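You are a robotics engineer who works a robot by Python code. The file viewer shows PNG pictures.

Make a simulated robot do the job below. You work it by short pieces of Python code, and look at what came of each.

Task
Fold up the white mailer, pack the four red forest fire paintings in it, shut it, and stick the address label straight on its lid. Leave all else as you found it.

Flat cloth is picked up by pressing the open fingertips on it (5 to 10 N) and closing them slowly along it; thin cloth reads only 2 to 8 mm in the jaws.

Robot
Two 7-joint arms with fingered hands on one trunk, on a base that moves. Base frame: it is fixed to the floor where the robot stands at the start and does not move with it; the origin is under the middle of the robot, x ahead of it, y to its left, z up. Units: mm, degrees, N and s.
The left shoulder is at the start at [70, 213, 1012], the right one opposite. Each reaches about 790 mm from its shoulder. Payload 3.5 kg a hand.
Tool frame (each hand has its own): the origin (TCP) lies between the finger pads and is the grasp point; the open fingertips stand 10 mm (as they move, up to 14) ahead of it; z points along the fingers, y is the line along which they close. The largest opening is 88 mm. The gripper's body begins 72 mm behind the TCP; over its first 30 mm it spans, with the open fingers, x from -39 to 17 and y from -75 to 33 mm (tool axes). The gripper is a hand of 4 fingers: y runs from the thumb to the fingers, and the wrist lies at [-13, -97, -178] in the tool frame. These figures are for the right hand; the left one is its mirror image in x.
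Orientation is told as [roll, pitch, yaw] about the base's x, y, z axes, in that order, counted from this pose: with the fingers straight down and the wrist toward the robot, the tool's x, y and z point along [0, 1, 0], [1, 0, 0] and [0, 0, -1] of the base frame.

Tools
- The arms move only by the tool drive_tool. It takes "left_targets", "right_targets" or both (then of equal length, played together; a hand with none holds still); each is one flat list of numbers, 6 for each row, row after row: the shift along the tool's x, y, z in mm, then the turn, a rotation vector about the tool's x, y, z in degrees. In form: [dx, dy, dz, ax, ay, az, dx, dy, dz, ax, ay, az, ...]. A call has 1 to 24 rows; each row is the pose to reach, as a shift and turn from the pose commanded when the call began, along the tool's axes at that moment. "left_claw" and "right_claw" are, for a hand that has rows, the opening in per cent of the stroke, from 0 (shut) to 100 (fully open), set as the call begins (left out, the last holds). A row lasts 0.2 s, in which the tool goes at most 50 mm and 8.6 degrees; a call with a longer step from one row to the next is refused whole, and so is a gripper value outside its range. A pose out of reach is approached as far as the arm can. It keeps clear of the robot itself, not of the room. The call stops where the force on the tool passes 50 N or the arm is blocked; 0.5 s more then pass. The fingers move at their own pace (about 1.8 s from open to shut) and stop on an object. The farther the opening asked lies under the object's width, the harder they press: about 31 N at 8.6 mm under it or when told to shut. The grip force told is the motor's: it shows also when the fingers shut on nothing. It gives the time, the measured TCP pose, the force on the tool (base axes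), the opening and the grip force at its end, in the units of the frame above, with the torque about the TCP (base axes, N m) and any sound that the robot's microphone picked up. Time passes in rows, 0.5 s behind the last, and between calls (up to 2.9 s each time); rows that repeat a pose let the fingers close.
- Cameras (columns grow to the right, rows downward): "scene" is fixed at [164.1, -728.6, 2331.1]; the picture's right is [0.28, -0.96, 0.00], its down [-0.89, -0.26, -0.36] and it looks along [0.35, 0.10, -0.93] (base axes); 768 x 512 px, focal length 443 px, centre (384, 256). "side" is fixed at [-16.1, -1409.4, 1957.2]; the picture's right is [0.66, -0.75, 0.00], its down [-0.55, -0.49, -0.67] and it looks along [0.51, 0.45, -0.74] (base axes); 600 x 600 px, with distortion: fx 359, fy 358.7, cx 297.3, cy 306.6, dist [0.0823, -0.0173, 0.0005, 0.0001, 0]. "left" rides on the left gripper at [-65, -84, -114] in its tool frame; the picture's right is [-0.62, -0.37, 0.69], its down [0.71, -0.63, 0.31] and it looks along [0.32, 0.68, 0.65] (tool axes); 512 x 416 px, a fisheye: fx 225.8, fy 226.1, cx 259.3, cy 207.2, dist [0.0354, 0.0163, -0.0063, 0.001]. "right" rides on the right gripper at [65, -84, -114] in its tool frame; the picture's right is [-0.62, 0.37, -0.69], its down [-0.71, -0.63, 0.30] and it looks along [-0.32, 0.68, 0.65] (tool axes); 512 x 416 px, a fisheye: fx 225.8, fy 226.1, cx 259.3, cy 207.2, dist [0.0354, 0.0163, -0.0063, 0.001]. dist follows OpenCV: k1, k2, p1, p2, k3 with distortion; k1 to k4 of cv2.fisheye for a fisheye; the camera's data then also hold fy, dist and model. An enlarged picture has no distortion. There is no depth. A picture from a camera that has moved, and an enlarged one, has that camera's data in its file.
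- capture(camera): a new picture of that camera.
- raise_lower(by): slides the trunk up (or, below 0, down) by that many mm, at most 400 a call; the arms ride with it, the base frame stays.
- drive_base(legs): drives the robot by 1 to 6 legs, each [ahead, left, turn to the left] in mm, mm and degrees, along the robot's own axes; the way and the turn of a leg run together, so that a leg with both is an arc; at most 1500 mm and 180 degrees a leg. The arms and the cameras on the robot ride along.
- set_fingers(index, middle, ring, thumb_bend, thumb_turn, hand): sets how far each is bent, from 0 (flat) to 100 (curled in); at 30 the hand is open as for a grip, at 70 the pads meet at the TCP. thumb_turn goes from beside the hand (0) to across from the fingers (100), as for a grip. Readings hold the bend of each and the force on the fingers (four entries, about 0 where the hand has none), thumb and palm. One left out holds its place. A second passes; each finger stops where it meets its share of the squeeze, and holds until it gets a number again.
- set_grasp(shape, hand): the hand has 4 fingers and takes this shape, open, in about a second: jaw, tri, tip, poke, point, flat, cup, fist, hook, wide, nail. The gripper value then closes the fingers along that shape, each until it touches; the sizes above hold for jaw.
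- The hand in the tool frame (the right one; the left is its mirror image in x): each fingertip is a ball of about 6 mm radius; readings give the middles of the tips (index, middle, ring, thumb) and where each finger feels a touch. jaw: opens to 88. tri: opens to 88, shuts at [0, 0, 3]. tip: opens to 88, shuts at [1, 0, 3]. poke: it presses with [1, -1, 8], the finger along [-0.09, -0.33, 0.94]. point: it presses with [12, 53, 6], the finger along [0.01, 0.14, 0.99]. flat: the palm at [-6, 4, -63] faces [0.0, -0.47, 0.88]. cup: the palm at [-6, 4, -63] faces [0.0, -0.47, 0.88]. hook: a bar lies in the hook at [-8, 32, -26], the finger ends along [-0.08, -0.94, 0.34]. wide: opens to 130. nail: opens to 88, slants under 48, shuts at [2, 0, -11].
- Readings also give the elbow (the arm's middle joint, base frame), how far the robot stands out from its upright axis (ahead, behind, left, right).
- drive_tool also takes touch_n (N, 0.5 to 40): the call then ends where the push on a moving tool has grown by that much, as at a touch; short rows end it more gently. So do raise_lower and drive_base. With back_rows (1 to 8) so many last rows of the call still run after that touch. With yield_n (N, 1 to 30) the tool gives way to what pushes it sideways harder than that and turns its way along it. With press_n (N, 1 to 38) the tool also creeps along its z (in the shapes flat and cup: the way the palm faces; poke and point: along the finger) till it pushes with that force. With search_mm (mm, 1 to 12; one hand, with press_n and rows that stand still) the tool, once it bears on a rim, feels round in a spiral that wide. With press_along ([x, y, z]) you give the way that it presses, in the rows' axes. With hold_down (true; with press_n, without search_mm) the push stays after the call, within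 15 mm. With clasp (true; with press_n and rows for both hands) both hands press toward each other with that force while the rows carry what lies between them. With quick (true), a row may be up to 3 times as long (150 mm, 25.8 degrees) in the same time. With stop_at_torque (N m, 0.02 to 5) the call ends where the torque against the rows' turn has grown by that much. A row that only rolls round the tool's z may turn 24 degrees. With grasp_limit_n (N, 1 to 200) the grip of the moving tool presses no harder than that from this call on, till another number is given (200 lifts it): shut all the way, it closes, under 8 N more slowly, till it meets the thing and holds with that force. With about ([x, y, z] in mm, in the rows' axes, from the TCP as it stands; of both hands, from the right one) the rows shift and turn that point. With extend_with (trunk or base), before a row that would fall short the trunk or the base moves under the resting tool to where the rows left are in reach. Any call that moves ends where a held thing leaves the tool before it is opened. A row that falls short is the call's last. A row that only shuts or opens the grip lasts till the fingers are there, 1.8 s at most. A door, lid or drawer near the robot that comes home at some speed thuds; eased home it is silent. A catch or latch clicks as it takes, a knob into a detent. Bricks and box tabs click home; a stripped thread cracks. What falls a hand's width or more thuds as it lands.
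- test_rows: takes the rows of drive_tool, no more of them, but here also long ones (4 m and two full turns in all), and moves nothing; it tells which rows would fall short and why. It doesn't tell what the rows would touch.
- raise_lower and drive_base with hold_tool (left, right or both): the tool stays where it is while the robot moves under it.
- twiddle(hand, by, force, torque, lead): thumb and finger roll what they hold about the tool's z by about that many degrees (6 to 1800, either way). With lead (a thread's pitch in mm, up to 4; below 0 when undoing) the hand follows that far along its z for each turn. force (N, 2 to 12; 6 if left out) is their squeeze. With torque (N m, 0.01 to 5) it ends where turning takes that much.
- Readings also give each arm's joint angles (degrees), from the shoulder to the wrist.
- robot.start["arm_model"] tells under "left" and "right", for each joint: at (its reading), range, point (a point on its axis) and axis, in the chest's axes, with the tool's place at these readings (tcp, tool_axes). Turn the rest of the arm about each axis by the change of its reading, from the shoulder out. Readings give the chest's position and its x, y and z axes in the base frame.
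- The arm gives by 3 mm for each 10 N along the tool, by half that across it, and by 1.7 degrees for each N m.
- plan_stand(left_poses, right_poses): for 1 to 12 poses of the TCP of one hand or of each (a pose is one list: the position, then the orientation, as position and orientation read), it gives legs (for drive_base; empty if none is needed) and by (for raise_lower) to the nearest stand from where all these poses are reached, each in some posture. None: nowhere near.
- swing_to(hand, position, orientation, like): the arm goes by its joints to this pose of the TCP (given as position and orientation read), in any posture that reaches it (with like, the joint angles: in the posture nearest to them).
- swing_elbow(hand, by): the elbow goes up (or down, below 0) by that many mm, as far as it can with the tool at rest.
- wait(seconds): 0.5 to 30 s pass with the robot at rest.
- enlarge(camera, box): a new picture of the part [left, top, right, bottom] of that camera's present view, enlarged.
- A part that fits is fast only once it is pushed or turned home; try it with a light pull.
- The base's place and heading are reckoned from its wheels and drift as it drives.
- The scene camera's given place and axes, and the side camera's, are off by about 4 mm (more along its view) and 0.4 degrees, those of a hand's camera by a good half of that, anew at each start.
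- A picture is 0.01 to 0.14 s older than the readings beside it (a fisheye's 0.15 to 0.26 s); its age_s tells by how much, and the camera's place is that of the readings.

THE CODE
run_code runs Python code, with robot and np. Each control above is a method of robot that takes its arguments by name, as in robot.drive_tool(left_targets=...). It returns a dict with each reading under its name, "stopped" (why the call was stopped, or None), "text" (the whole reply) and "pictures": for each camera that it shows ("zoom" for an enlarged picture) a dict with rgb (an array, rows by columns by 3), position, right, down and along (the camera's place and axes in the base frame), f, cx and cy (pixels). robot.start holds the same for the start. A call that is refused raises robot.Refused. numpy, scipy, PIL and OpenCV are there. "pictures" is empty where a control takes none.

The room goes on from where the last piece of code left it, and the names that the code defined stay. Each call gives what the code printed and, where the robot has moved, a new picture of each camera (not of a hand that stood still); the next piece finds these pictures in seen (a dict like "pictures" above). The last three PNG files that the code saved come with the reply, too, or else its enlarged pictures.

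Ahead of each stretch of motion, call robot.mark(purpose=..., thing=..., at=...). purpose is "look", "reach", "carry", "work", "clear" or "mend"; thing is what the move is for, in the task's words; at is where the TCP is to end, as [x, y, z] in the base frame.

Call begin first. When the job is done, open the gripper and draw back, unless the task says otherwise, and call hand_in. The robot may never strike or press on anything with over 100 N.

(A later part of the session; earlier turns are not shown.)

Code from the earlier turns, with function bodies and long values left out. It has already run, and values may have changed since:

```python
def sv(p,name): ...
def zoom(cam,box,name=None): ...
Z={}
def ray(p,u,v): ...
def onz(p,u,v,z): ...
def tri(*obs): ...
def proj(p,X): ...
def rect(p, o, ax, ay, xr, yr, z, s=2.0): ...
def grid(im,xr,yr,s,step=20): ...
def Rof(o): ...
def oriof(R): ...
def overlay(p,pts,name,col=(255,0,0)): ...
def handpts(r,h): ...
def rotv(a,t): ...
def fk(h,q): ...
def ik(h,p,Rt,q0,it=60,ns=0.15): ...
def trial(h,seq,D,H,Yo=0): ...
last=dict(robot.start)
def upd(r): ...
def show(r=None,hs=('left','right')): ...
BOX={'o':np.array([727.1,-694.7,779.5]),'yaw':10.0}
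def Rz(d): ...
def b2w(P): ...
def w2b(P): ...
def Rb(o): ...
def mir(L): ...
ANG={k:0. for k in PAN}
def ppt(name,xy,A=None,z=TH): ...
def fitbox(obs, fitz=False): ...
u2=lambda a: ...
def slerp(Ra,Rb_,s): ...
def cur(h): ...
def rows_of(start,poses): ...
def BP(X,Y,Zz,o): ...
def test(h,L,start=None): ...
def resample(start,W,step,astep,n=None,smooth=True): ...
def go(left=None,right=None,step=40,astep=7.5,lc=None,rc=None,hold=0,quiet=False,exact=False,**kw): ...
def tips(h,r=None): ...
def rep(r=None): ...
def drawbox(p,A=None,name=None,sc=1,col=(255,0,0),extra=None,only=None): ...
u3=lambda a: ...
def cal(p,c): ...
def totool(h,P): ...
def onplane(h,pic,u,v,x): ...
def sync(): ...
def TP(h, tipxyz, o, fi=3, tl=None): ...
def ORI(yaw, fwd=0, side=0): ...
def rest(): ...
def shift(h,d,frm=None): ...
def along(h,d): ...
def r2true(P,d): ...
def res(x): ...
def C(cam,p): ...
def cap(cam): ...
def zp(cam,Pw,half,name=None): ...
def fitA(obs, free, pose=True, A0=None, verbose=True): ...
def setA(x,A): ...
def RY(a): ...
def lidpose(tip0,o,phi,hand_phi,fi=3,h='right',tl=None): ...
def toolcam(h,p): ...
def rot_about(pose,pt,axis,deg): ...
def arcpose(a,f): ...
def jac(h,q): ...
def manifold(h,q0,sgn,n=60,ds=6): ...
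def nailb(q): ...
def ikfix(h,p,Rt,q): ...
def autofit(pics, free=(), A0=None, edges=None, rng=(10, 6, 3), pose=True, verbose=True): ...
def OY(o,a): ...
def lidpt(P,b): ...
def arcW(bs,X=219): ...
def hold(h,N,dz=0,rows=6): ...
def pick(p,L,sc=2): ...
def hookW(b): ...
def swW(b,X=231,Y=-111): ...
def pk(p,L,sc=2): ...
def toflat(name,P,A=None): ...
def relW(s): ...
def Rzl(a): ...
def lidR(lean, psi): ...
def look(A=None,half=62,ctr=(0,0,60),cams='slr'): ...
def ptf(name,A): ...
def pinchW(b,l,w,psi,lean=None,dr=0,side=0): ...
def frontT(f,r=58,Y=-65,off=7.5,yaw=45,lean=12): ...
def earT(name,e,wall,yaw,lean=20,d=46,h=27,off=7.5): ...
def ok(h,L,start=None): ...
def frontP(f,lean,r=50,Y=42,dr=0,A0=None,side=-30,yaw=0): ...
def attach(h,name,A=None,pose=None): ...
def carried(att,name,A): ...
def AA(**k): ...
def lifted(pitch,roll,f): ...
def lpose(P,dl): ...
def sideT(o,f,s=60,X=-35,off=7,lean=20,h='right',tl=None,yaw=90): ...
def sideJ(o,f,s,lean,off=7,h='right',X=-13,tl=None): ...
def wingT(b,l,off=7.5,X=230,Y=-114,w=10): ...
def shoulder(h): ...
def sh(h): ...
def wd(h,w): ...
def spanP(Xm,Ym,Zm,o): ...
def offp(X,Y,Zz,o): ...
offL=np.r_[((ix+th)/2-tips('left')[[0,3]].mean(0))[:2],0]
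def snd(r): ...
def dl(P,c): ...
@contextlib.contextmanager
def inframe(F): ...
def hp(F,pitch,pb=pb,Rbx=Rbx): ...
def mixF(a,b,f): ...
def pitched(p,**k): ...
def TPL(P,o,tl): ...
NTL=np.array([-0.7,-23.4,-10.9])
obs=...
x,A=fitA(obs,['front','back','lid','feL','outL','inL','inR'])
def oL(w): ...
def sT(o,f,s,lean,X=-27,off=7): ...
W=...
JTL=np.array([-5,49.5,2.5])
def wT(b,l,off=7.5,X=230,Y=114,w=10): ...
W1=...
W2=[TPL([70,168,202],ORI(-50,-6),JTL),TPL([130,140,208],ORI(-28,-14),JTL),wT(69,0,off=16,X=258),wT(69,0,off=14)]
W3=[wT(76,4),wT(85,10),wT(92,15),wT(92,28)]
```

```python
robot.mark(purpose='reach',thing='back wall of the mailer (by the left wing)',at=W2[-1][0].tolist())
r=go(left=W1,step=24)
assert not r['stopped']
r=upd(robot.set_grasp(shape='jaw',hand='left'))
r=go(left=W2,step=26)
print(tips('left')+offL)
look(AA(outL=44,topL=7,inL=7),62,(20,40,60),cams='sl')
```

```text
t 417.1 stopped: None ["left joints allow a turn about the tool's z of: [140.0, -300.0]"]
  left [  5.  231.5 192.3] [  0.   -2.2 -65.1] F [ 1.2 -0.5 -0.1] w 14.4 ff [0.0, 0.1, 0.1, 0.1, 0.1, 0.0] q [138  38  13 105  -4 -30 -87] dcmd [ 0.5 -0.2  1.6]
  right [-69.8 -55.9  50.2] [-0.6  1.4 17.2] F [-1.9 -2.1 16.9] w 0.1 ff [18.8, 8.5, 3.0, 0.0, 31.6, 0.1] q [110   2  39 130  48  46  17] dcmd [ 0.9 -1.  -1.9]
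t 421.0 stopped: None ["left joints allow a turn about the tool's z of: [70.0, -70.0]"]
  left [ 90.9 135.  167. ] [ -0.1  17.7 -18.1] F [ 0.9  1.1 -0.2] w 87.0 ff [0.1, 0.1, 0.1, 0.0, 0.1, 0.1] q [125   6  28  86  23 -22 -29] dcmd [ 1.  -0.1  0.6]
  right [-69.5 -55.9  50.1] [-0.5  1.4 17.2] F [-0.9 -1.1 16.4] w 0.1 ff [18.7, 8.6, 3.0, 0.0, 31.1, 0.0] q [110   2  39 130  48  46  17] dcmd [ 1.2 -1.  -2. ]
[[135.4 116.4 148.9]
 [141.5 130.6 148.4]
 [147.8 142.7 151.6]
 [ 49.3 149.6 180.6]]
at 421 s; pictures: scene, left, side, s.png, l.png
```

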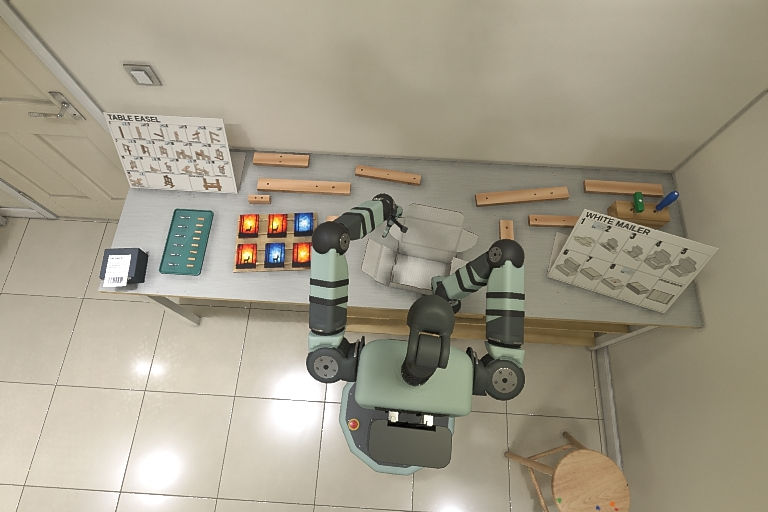

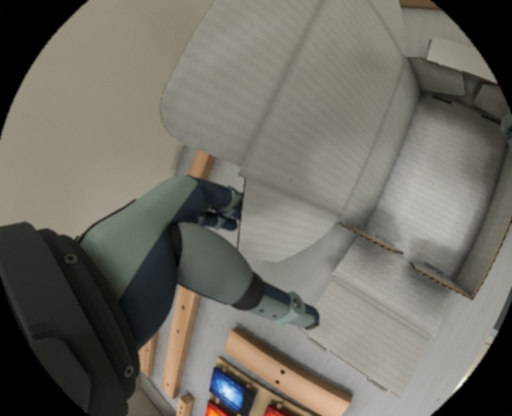

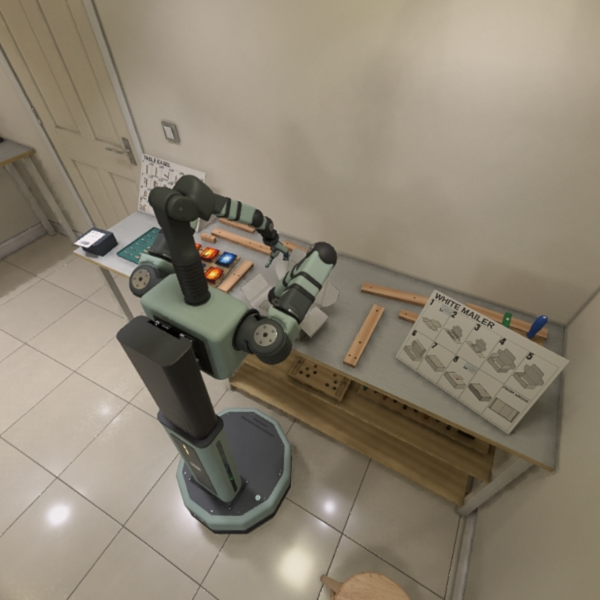

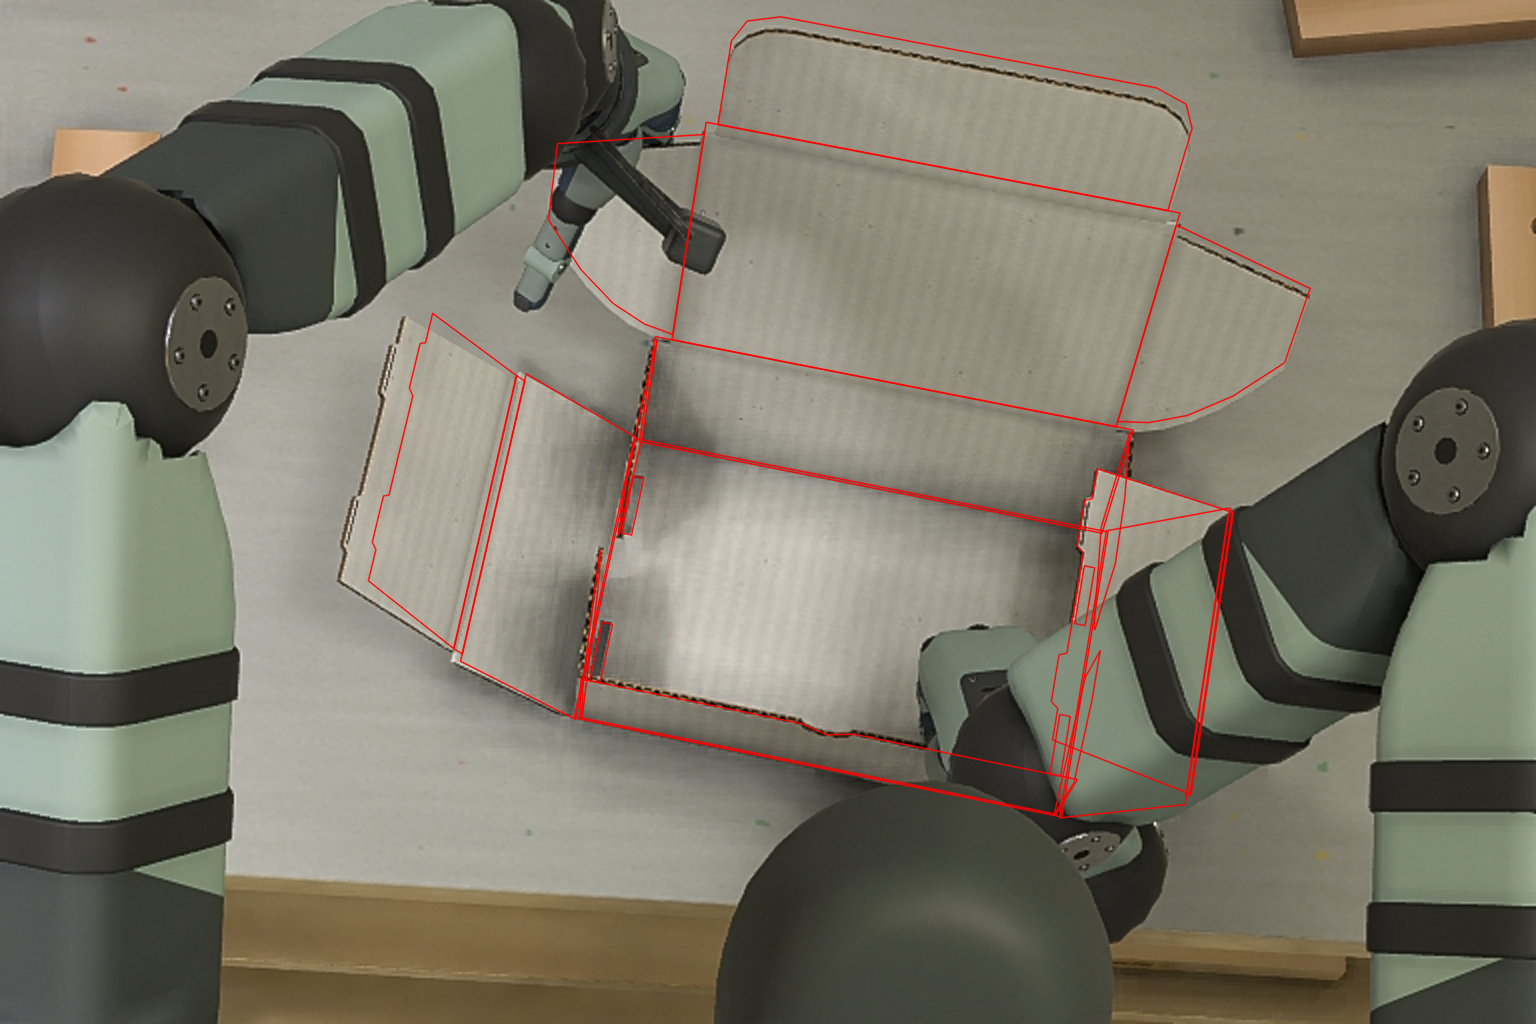

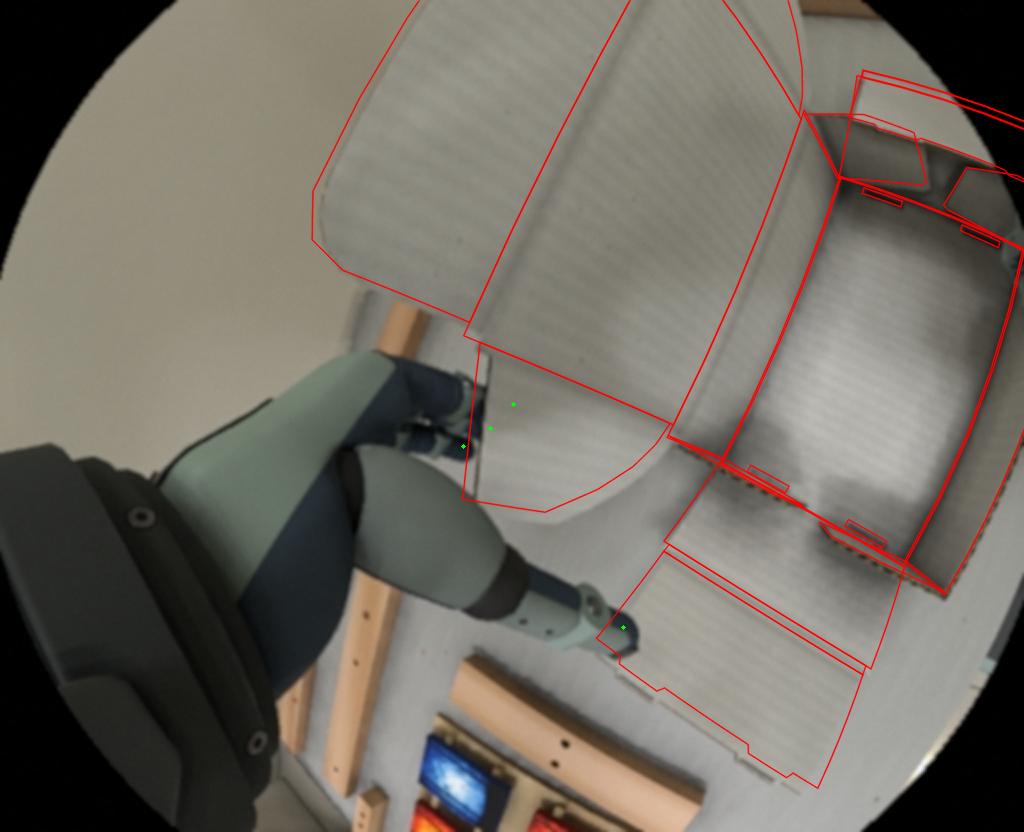

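```python
def rollP(o,f,s,lean,w,off=7,X=-18,h='left'):
    tl=[-5 if h=='left' else 5,w/2+5.5,2.5];p=sideT(o,f,s,X=X,off=off,lean=lean,h=h,tl=tl)
    return oL(p) if h=='left' else p
W4=[wT(91,15),wT(86,10),wT(80,7),wT(77,5,off=11),TPL([112,150,162],ORI(-32,-8),JTL),TPL([100,182,165],ORI(-45,2),JTL),TPL([55,222,152],ORI(-68,20),JTL)]
W5=[TPL([0,232,122],ORI(-86,34),[-5,36.3,2.5]),rollP(42,3,50,38,61.6,off=16)]
W6=[rollP(46,8,46,39,61.6),rollP(60,18,45,40,61.6),rollP(75,26,44,40,61.6),rollP(88,38,44,41,61.6),rollP(90,58,44,42,61.6),rollP(90,75,44,42,61.6),rollP(90,90,43,43,61.6)]
for w in W5+W6: print(w2b(w[0]+w[1]@[-5,36.3,2.5])+offL,w2b(w[0]+w[1]@[0,-36.8,2])+offL,w2b(w[0]+w[1]@[-65,-84,-114]),wd('left',w))
print(ok('left',W3+W4+W5+W6))
robot.mark(purpose='work',thing='back wall of the mailer (stand it upright)',at=W3[-1][0].tolist())
r=go(left=W3,step=16)
look(AA(outL=42,topL=2,inL=2,back=92,lid=28,wingL=10),62,(20,40,60),cams='sr')
```

```text
[  0. 232. 122.] [  0.7 293.1  81.5] [-75.5 392.  151.3] 517
[-18.  210.8  76.3] [-13.  268.7  31.7] [-82.1 377.   94. ] 534
[-18.  192.9  89.4] [-13.  250.1  43.8] [-82.1 359.5 104.2] 522
[-18.  161.  110.2] [-13.  217.3  63.6] [-82.1 327.8 122.1] 502
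[-18.  124.4 119.6] [-13.  180.7  73. ] [-82.1 291.1 131.5] 485
[-18.   88.  116.8] [-13.  143.5  69.3] [-82.1 254.9 125.8] 479
[-18.   70.9 105.9] [-13.  125.6  57.4] [-82.1 238.  112. ] 483
[-18.   63.1  94.3] [-13.  117.8  45.8] [-82.1 230.2 100.4] 488
[-18.   60.2  82.7] [-13.  114.   33.2] [-82.1 227.4  85.8] 496
True
t 422.8 stopped: None ["left joints allow a turn about the tool's z of: [140.0, -280.0]"]
  left [ -3.6 160.  159.2] [  0.   -0.6 -55.7] F [3.  2.1 3.1] w 88.1 ff [4.1, 0.1, 0.1, 0.1, 0.0, 0.0] q [133  31  19 115  -1  -9 -74] dcmd [2.1 1.4 2.7]
  right [-69.9 -55.8  50.4] [-0.8  1.6 17.2] F [-3.8 -1.7 16.8] w 0.1 ff [18.6, 8.3, 2.6, 0.0, 32.0, 0.0] q [110   2  39 130  48  46  17] dcmd [ 0.8 -0.9 -1.7]
at 423 s; pictures: scene, left, side, s.png, r.png
```

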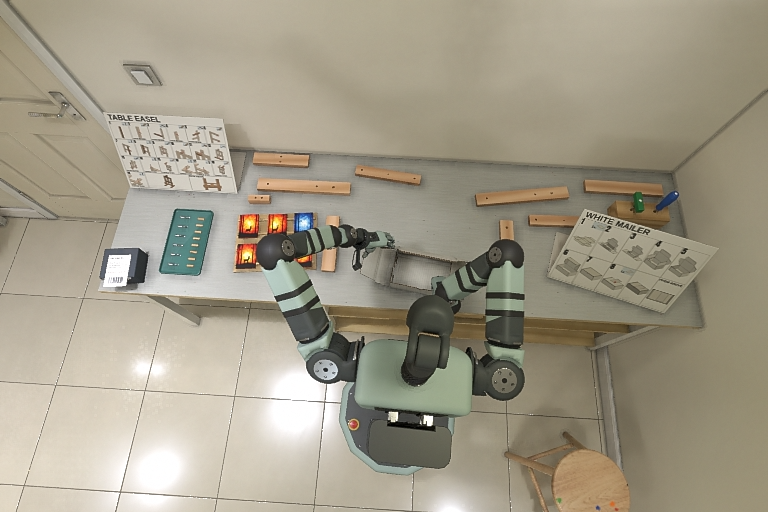

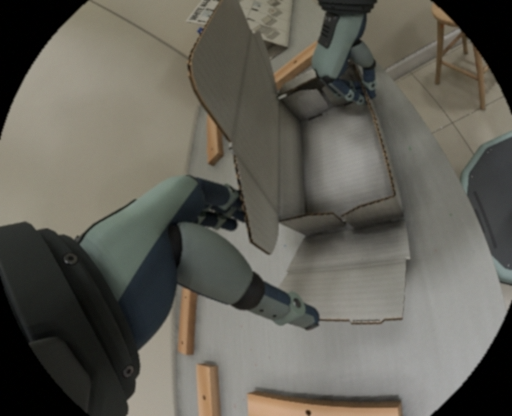

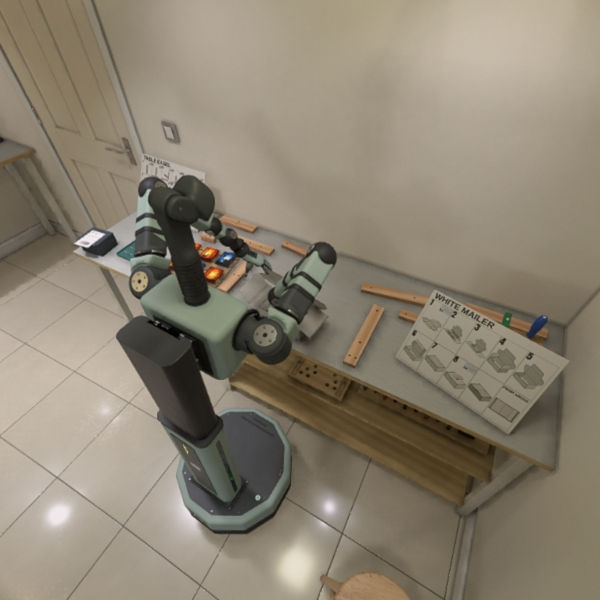

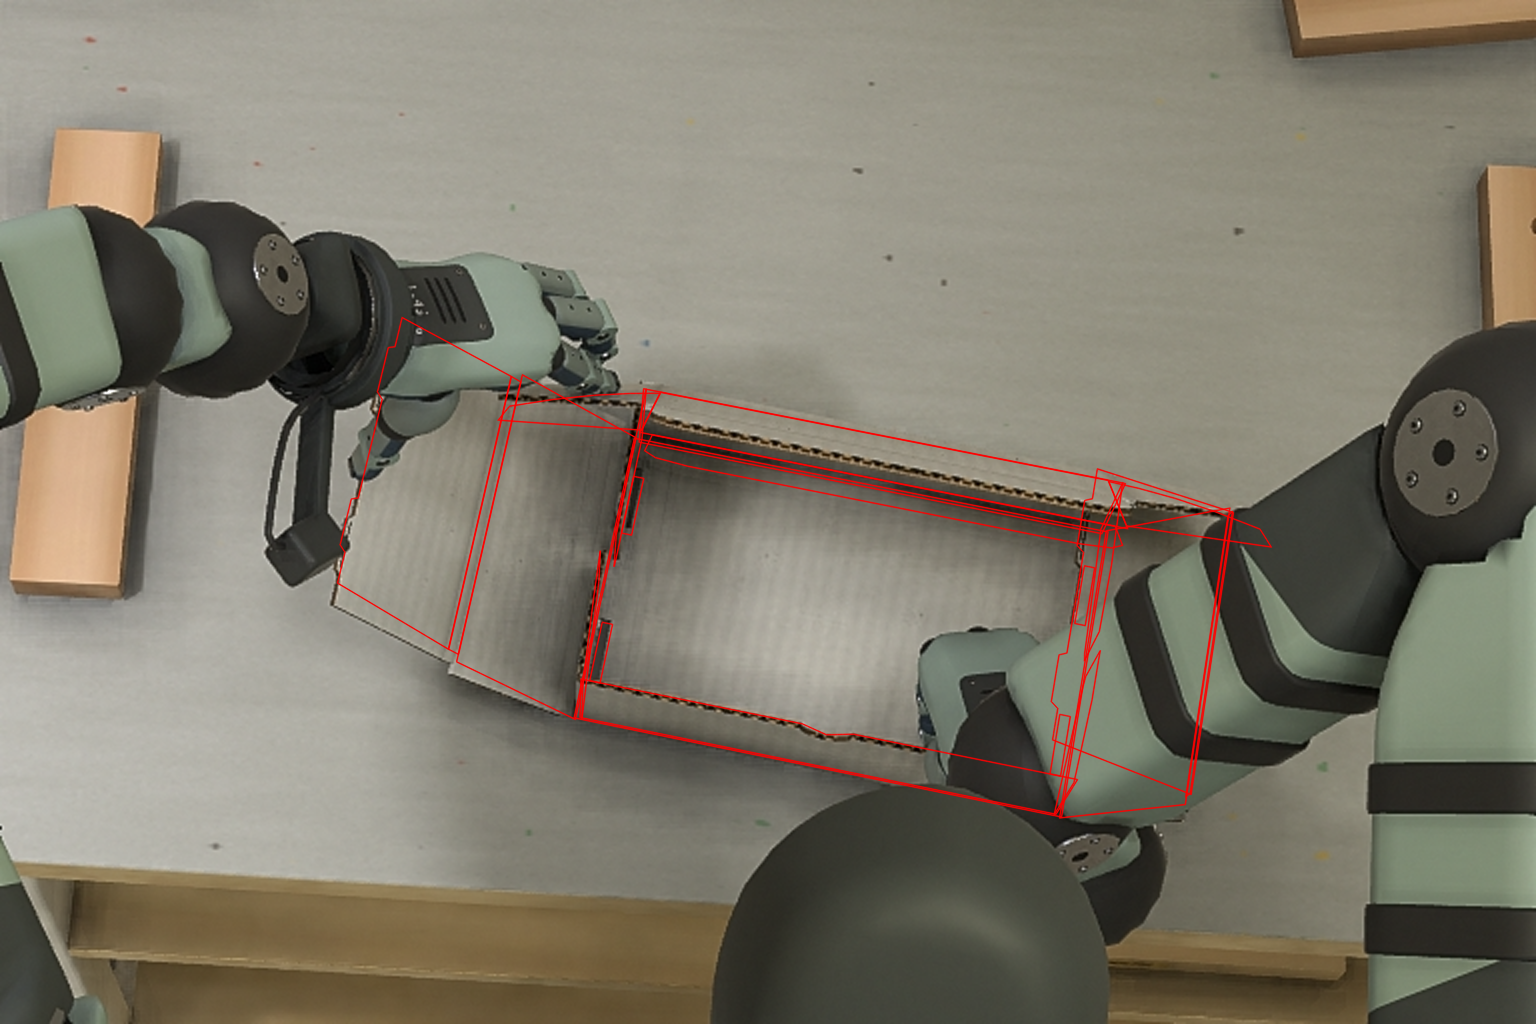

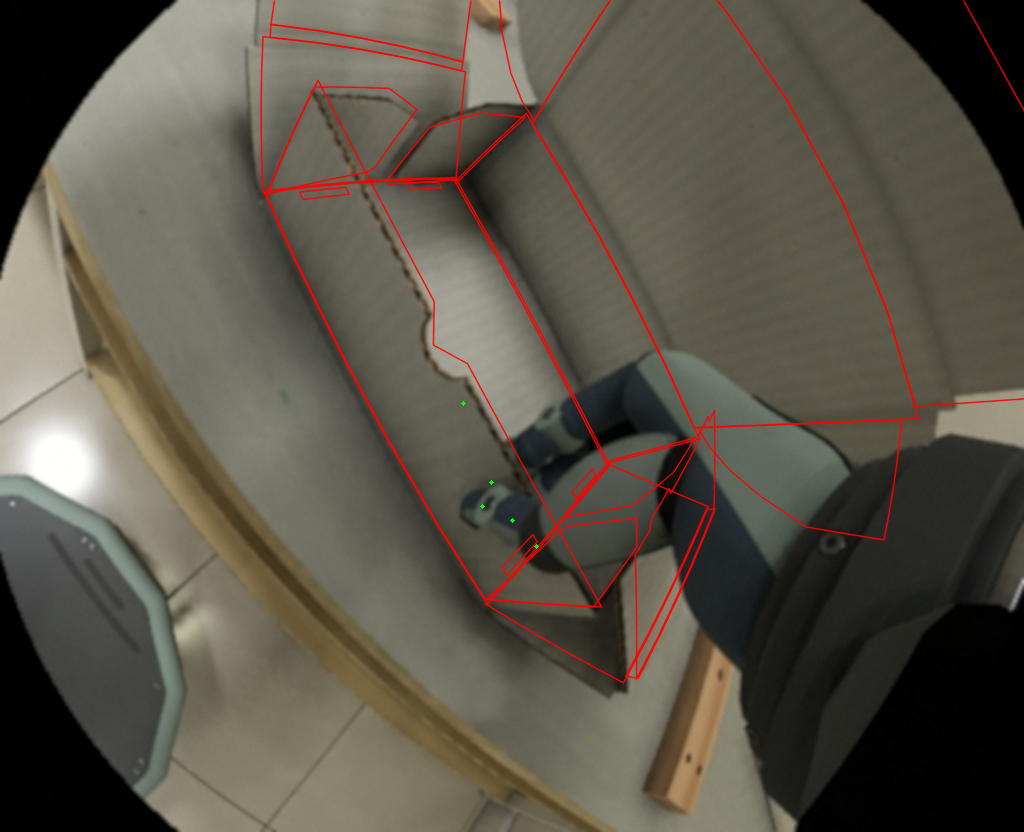

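```python
T6=[-5,36.3,2.5]
W4=[wT(90,14),wT(85,9),wT(80,7),wT(77,5,off=11),TPL([112,150,162],ORI(-32,-8),JTL),TPL([100,182,165],ORI(-45,2),JTL)]
W5=[TPL([55,228,152],ORI(-66,18),T6),TPL([5,250,116],ORI(-84,32),T6),TPL([-14,240,86],ORI(-89,36),T6),rollP(38,3,50,37,61.6,off=15)]
print(w2b(W5[-1][0]+W5[-1][1]@T6),w2b(W5[-1][0]+W5[-1][1]@[0,-36.8,2]))
assert ok('left',W4+W5+W6)
robot.mark(purpose='reach',thing='left side wall of the mailer',at=W5[-1][0].tolist())
r=go(left=W4,step=24,quiet=True);assert not r['stopped']
r=go(left=W5,step=30,astep=8,lc=70,quiet=True);assert not r['stopped']
robot.mark(purpose='work',thing='left side wall of the mailer (roll it over the ears)',at=W6[-1][0].tolist())
r=go(left=W6,step=19)
print(tips('left')+offL,r.get('left_touch'))
look(AA(outL=90,topL=45,inL=45,back=78,lid=4,feL=90,beL=90),45,(0,50,50))
```

```text
[-22.1 214.9  69.7] [-17.1 273.6  26.1]
t 430.6 stopped: None ["left joints allow a turn about the tool's z of: [120.0, -320.0]"]
  left [-16.9  89.4  61. ] [  0.1 -43.5 -90.3] F [0.7 1.3 2.8] w 63.7 ff [0.9, 1.5, 0.0, 0.1, 0.5, 0.1] q [ 77  35  43  73 -43 -52 -98] dcmd [0.2 1.2 1.3]
  right [-69.4 -55.7  50.4] [-0.7  1.5 17.1] F [-0.8 -2.1 15.6] w 0.1 ff [19.1, 8.7, 2.9, 0.1, 30.9, 0.0] q [110   2  39 130  48  46  17] dcmd [ 1.3 -0.8 -1.7]
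[[-18.8  60.8  84.8]
 [ -3.2  60.1  84.2]
 [ 10.   62.4  87.1]
 [-12.7 115.   32.6]] [[-4.6, 33.6, 6.6], [10.4, 36.3, 9.6], None, [0.5, -32.8, 6.3]]
at 431 s; pictures: scene, left, side, s.png, l.png, r.png
```

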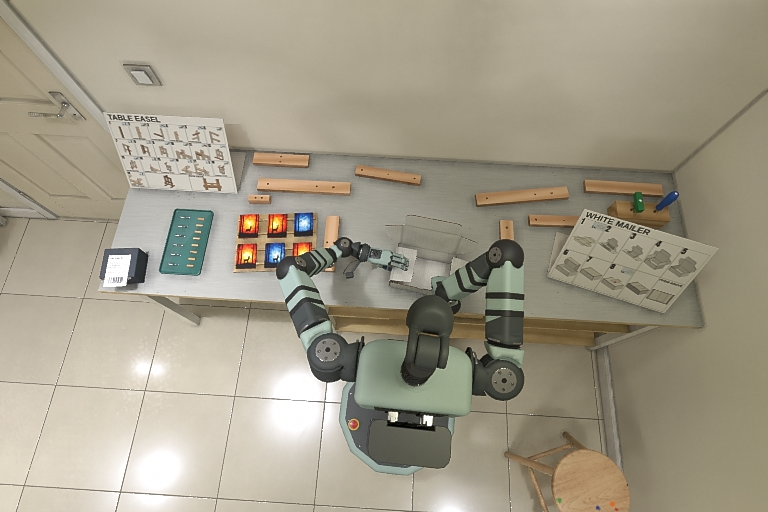

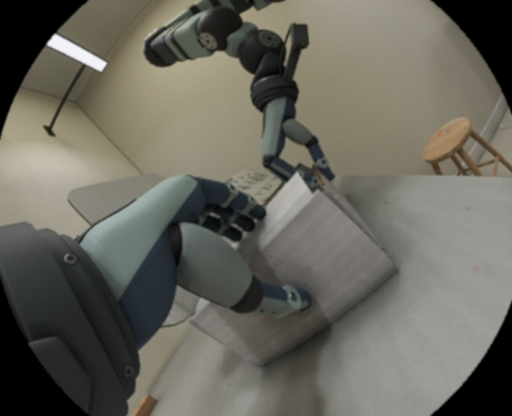

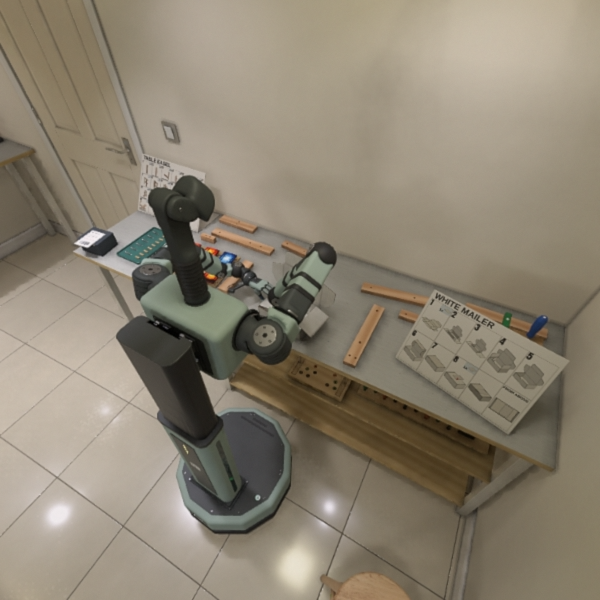

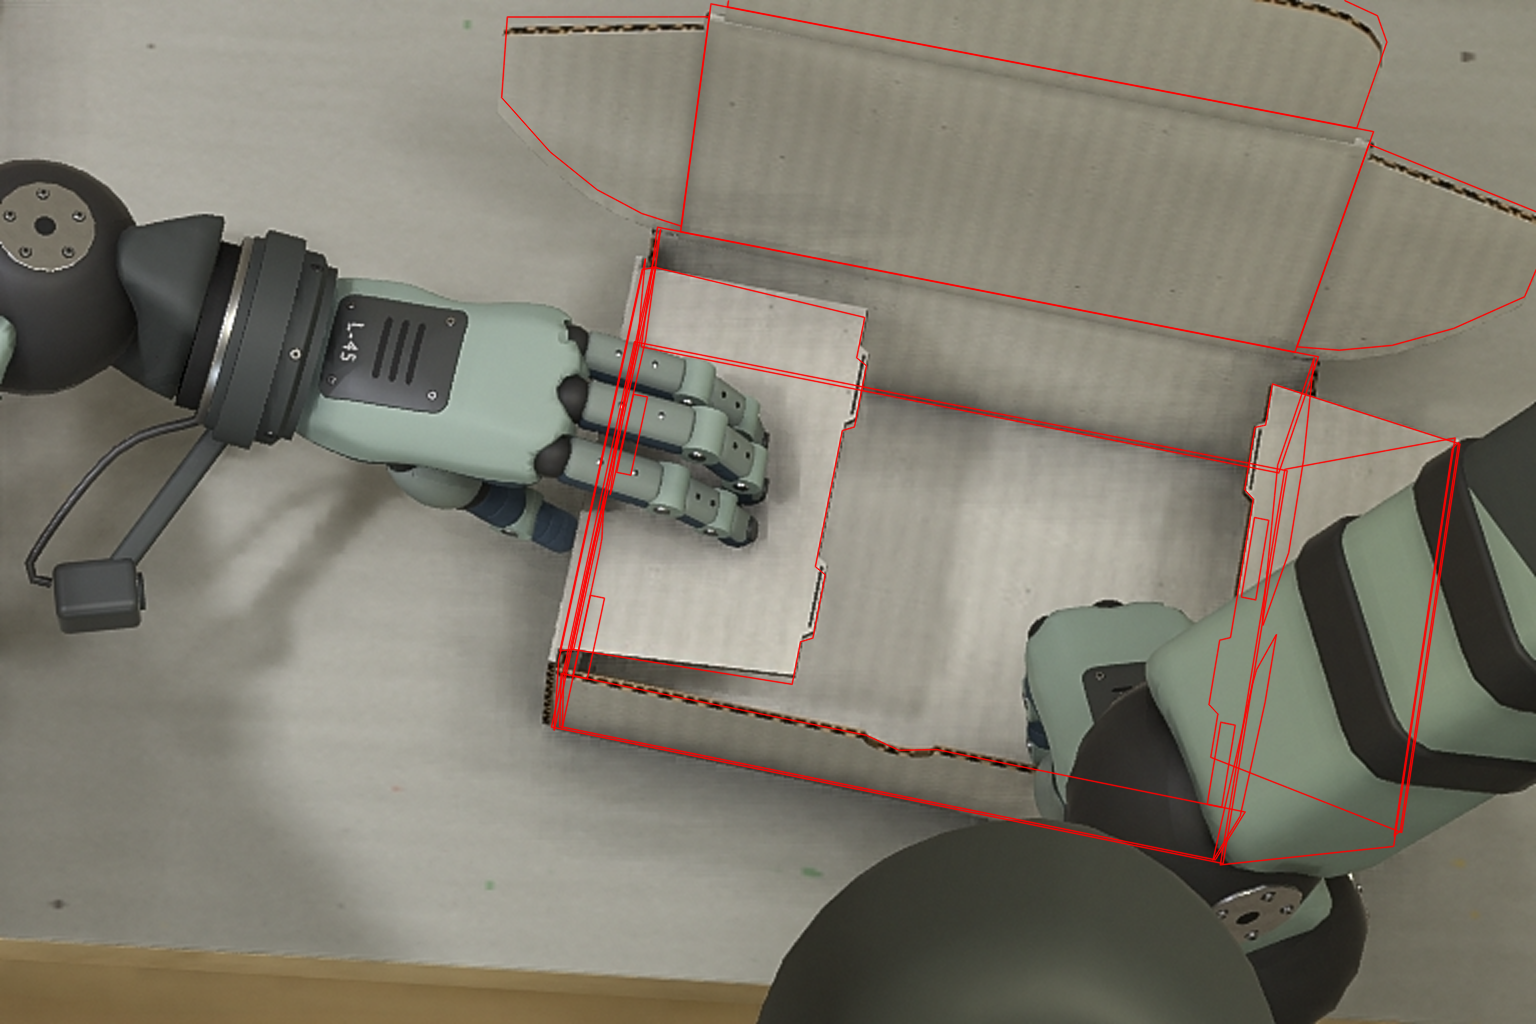

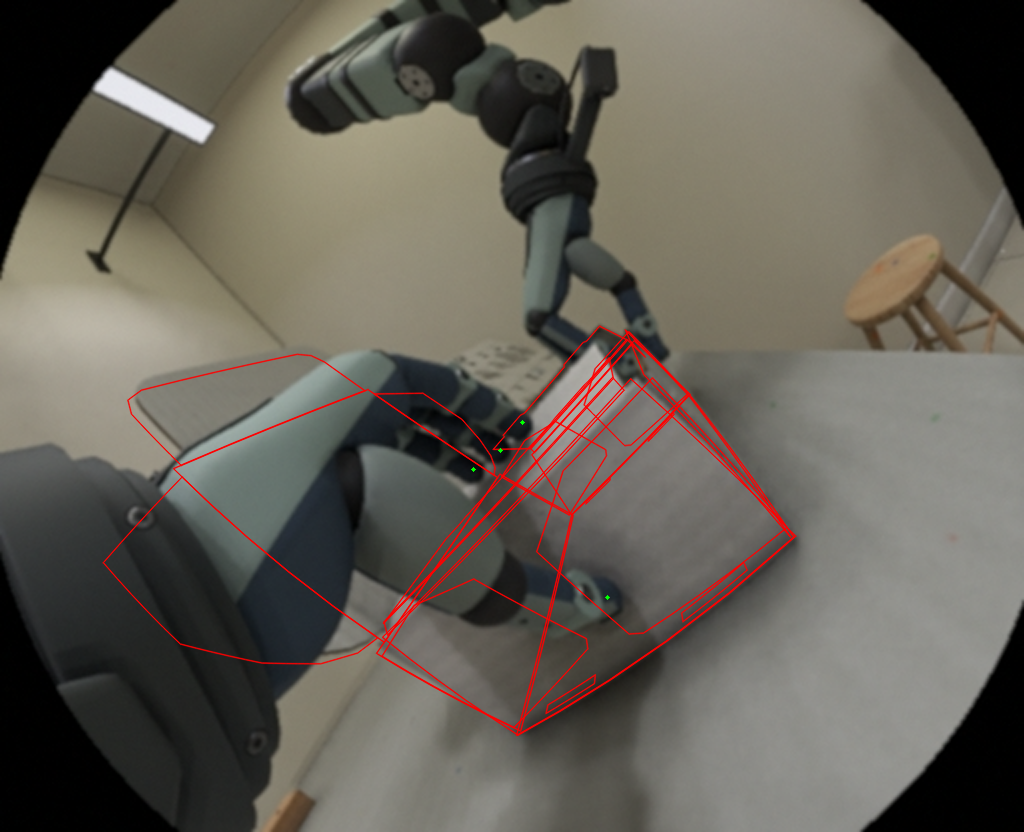

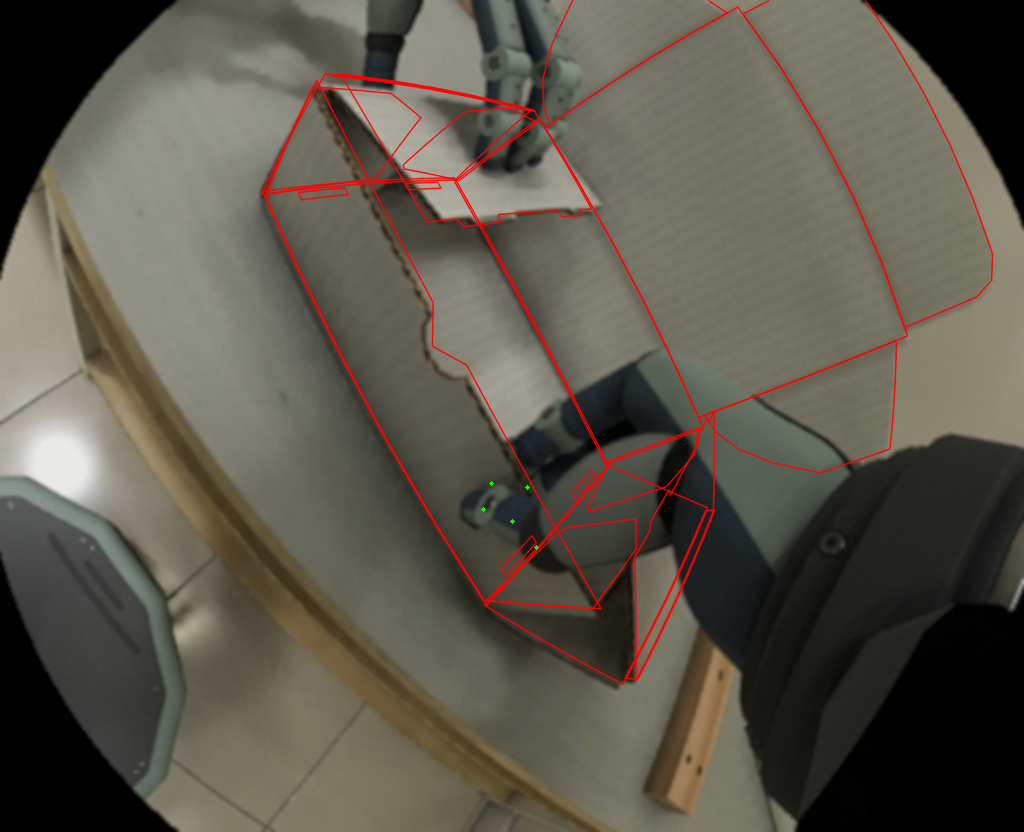

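```python
def thP(d,lean,Y=114,Zt=32,h='left',X=-13):
    if h=='left': return TPL([X,Y,Zt],ORI(-90,lean),[0,-d/2,2.3])
    return TP('right',[X,-Y,Zt],ORI(90,lean),tl=[0,-d/2,2.3])
S1=[thP(62,35),thP(56,28),thP(56,24.5)]
S2=[thP(44,17),thP(37.5,10.5),thP(37.5,7)]
assert ok('left',S1+S2)
r=go(left=S1,exact=True,lc=50,grasp_limit_n=6);print(tips('left')+offL,snd(r))
if not r['stopped']:
    r=go(left=S2,exact=True,lc=29);print(tips('left')+offL,snd(r))
look(AA(outL=90,topL=77,inL=78,back=78,lid=5,feL=90,beL=90),30,(0,80,50),cams='sr');p4=zoom('left',[260,120,360,220],'b.png')
```

```text
t 431.8 stopped: stopped in row 3 (left hand): the held thing left the tool; the commanded pose is now the measured one ["left joints allow a turn about the tool's z of: [120.0, -340.0]", 'stopped in row 3 (left hand): the held thing left the tool; the commanded pose is now the measured one']
  left [-16.8  89.5  47.2] [ -0.2 -27.6 -90.1] F [0.1 0.1 0.8] w 46.0 ff [2.4, 0.4, 0.0, 0.0, 2.8, 0.0] q [  92   30   29   84  -32  -39 -102] dcmd [0. 0. 0.]
  right [-69.4 -55.7  50.4] [-0.8  1.5 17.1] F [-2.  -1.2 16. ] w 0.1 ff [18.8, 8.8, 2.9, 0.0, 31.0, 0.0] q [110   2  39 130  48  46  17] dcmd [ 1.3 -0.8 -1.7]
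[[-17.7  63.1  57.9]
 [ -3.7  61.3  58.4]
 [ 10.   62.2  61.3]
 [-12.6 113.4  31.3]] []
at 432 s; pictures: scene, left, side, s.png, r.png, b.png
```

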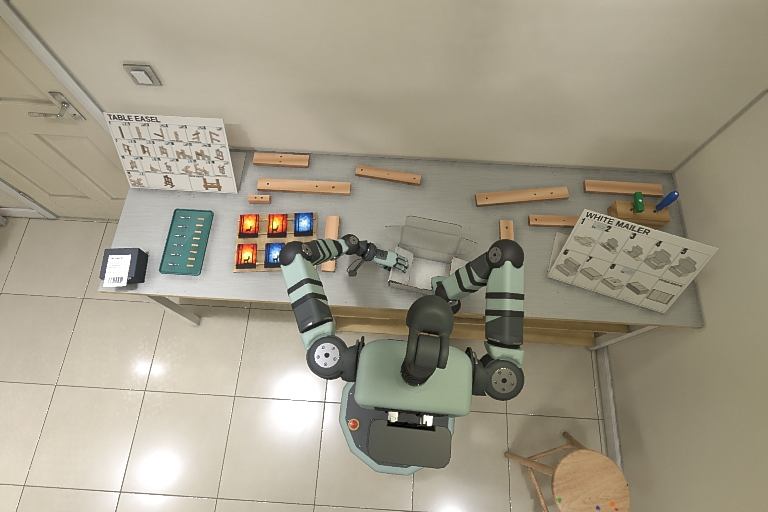

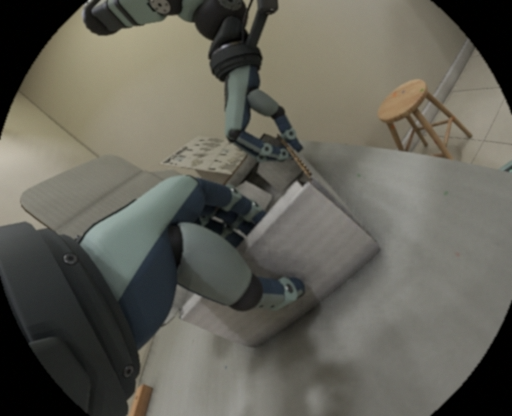

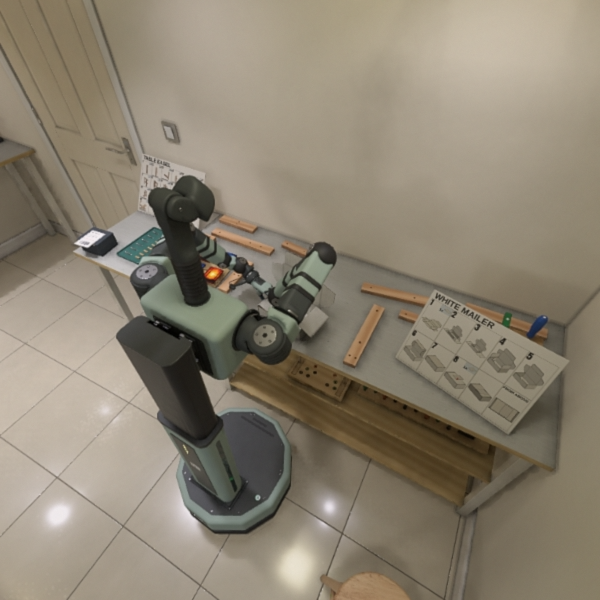

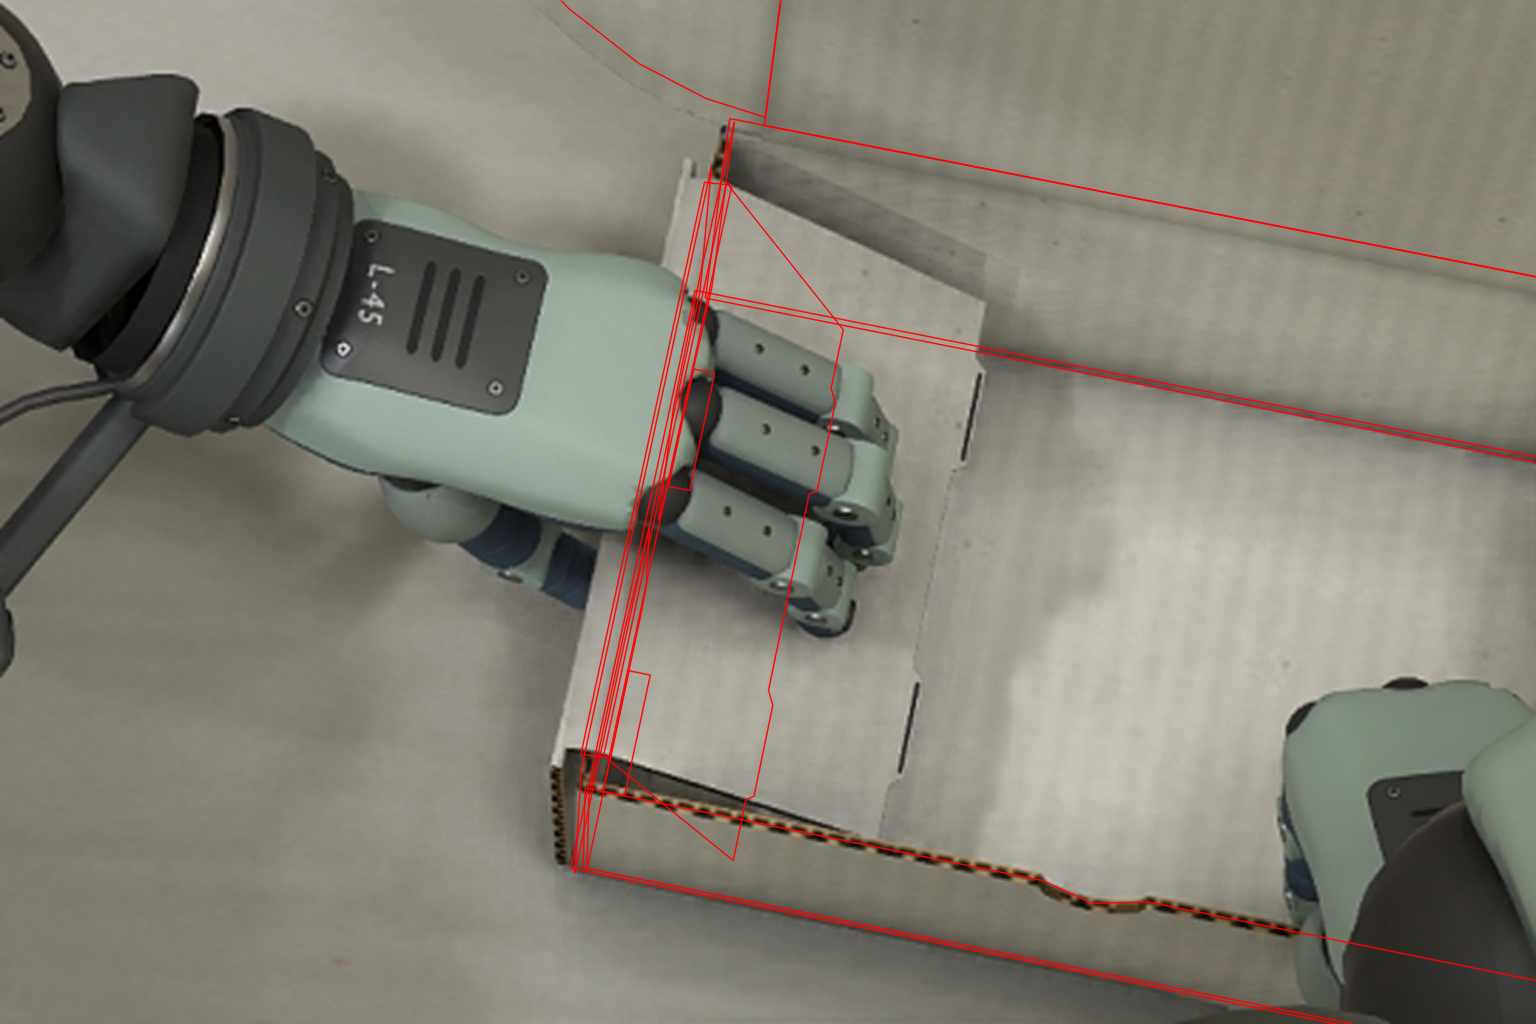

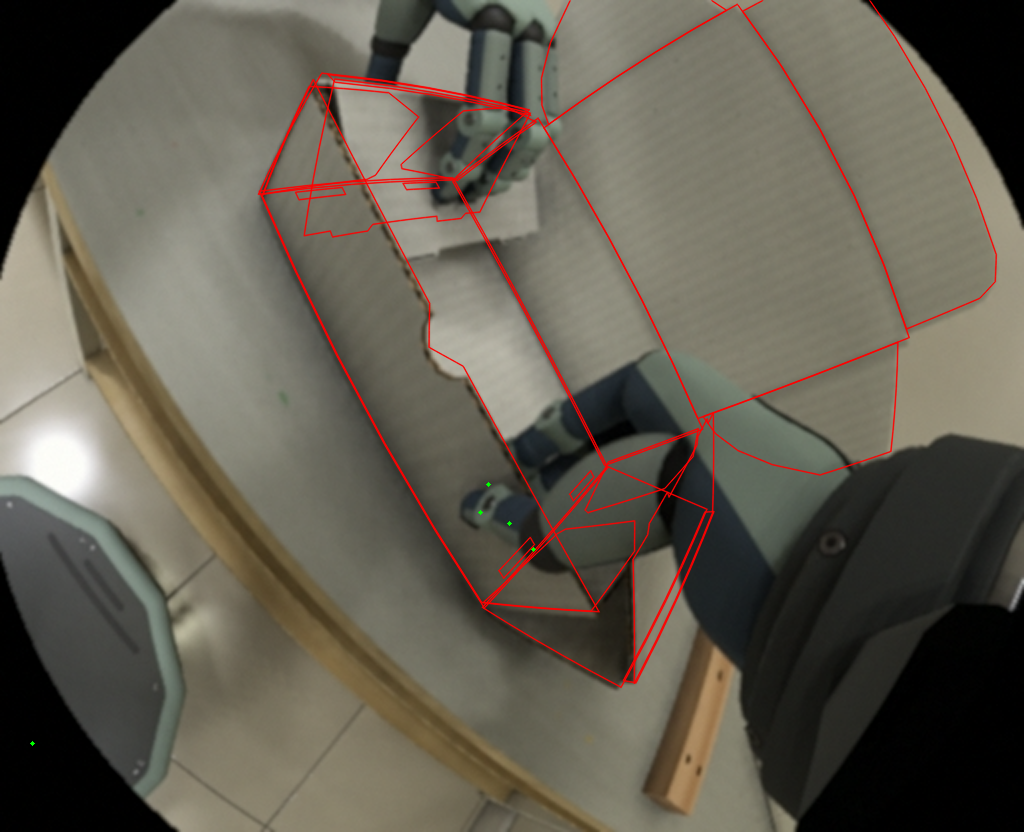

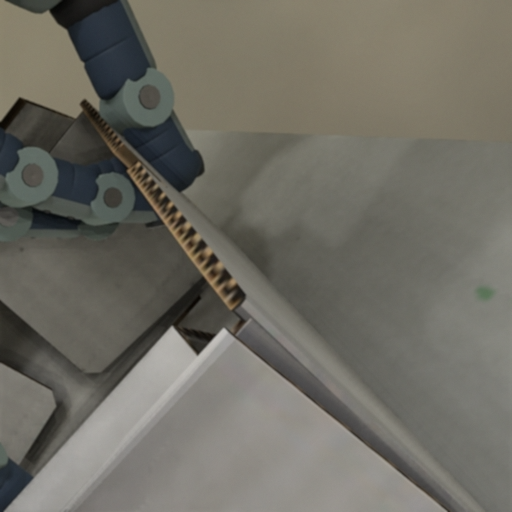

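```python
S2=[thP(52,24,Y=111.8),thP(44,17,Y=111.3),thP(37.5,10.5,Y=111.3),thP(37.5,7,Y=111.3)]
assert ok('left',S2)
r=go(left=S2,exact=True,lc=29);print(tips('left')+offL,snd(r))
look(AA(outL=90,topL=77,inL=78,back=78,lid=5,feL=90,beL=90),30,(0,80,50),cams='s');p4=zp('left',b2w([-64,105,70]),25,'b.png');p5=zp('right',b2w([0,100,45]),55,'c.png')
```

```text
t 433.2 stopped: None ["left joints allow a turn about the tool's z of: [110.0, -320.0]"]
  left [-18.1  91.1  39.1] [ -0.1  -7.4 -90.1] F [0.4 0.7 3. ] w 34.1 ff [3.6, 0.1, 0.1, 0.1, 2.6, 0.0] q [ 105   19   22   93  -18  -26 -100] dcmd [-0.9 -1.5  2.6]
  right [-69.4 -55.6  50.3] [-0.7  1.5 17.1] F [-1.6 -0.7 14.9] w 0.1 ff [19.2, 9.0, 3.0, 0.0, 32.1, 0.0] q [110   2  39 130  48  46  17] dcmd [ 1.3 -0.7 -1.8]
[[-19.   70.5  38.6]
 [ -5.7  69.7  39. ]
 [  9.2  63.6  42.1]
 [-14.2 112.6  35. ]] []
at 433 s; pictures: scene, left, side, s.png, b.png, c.png
```

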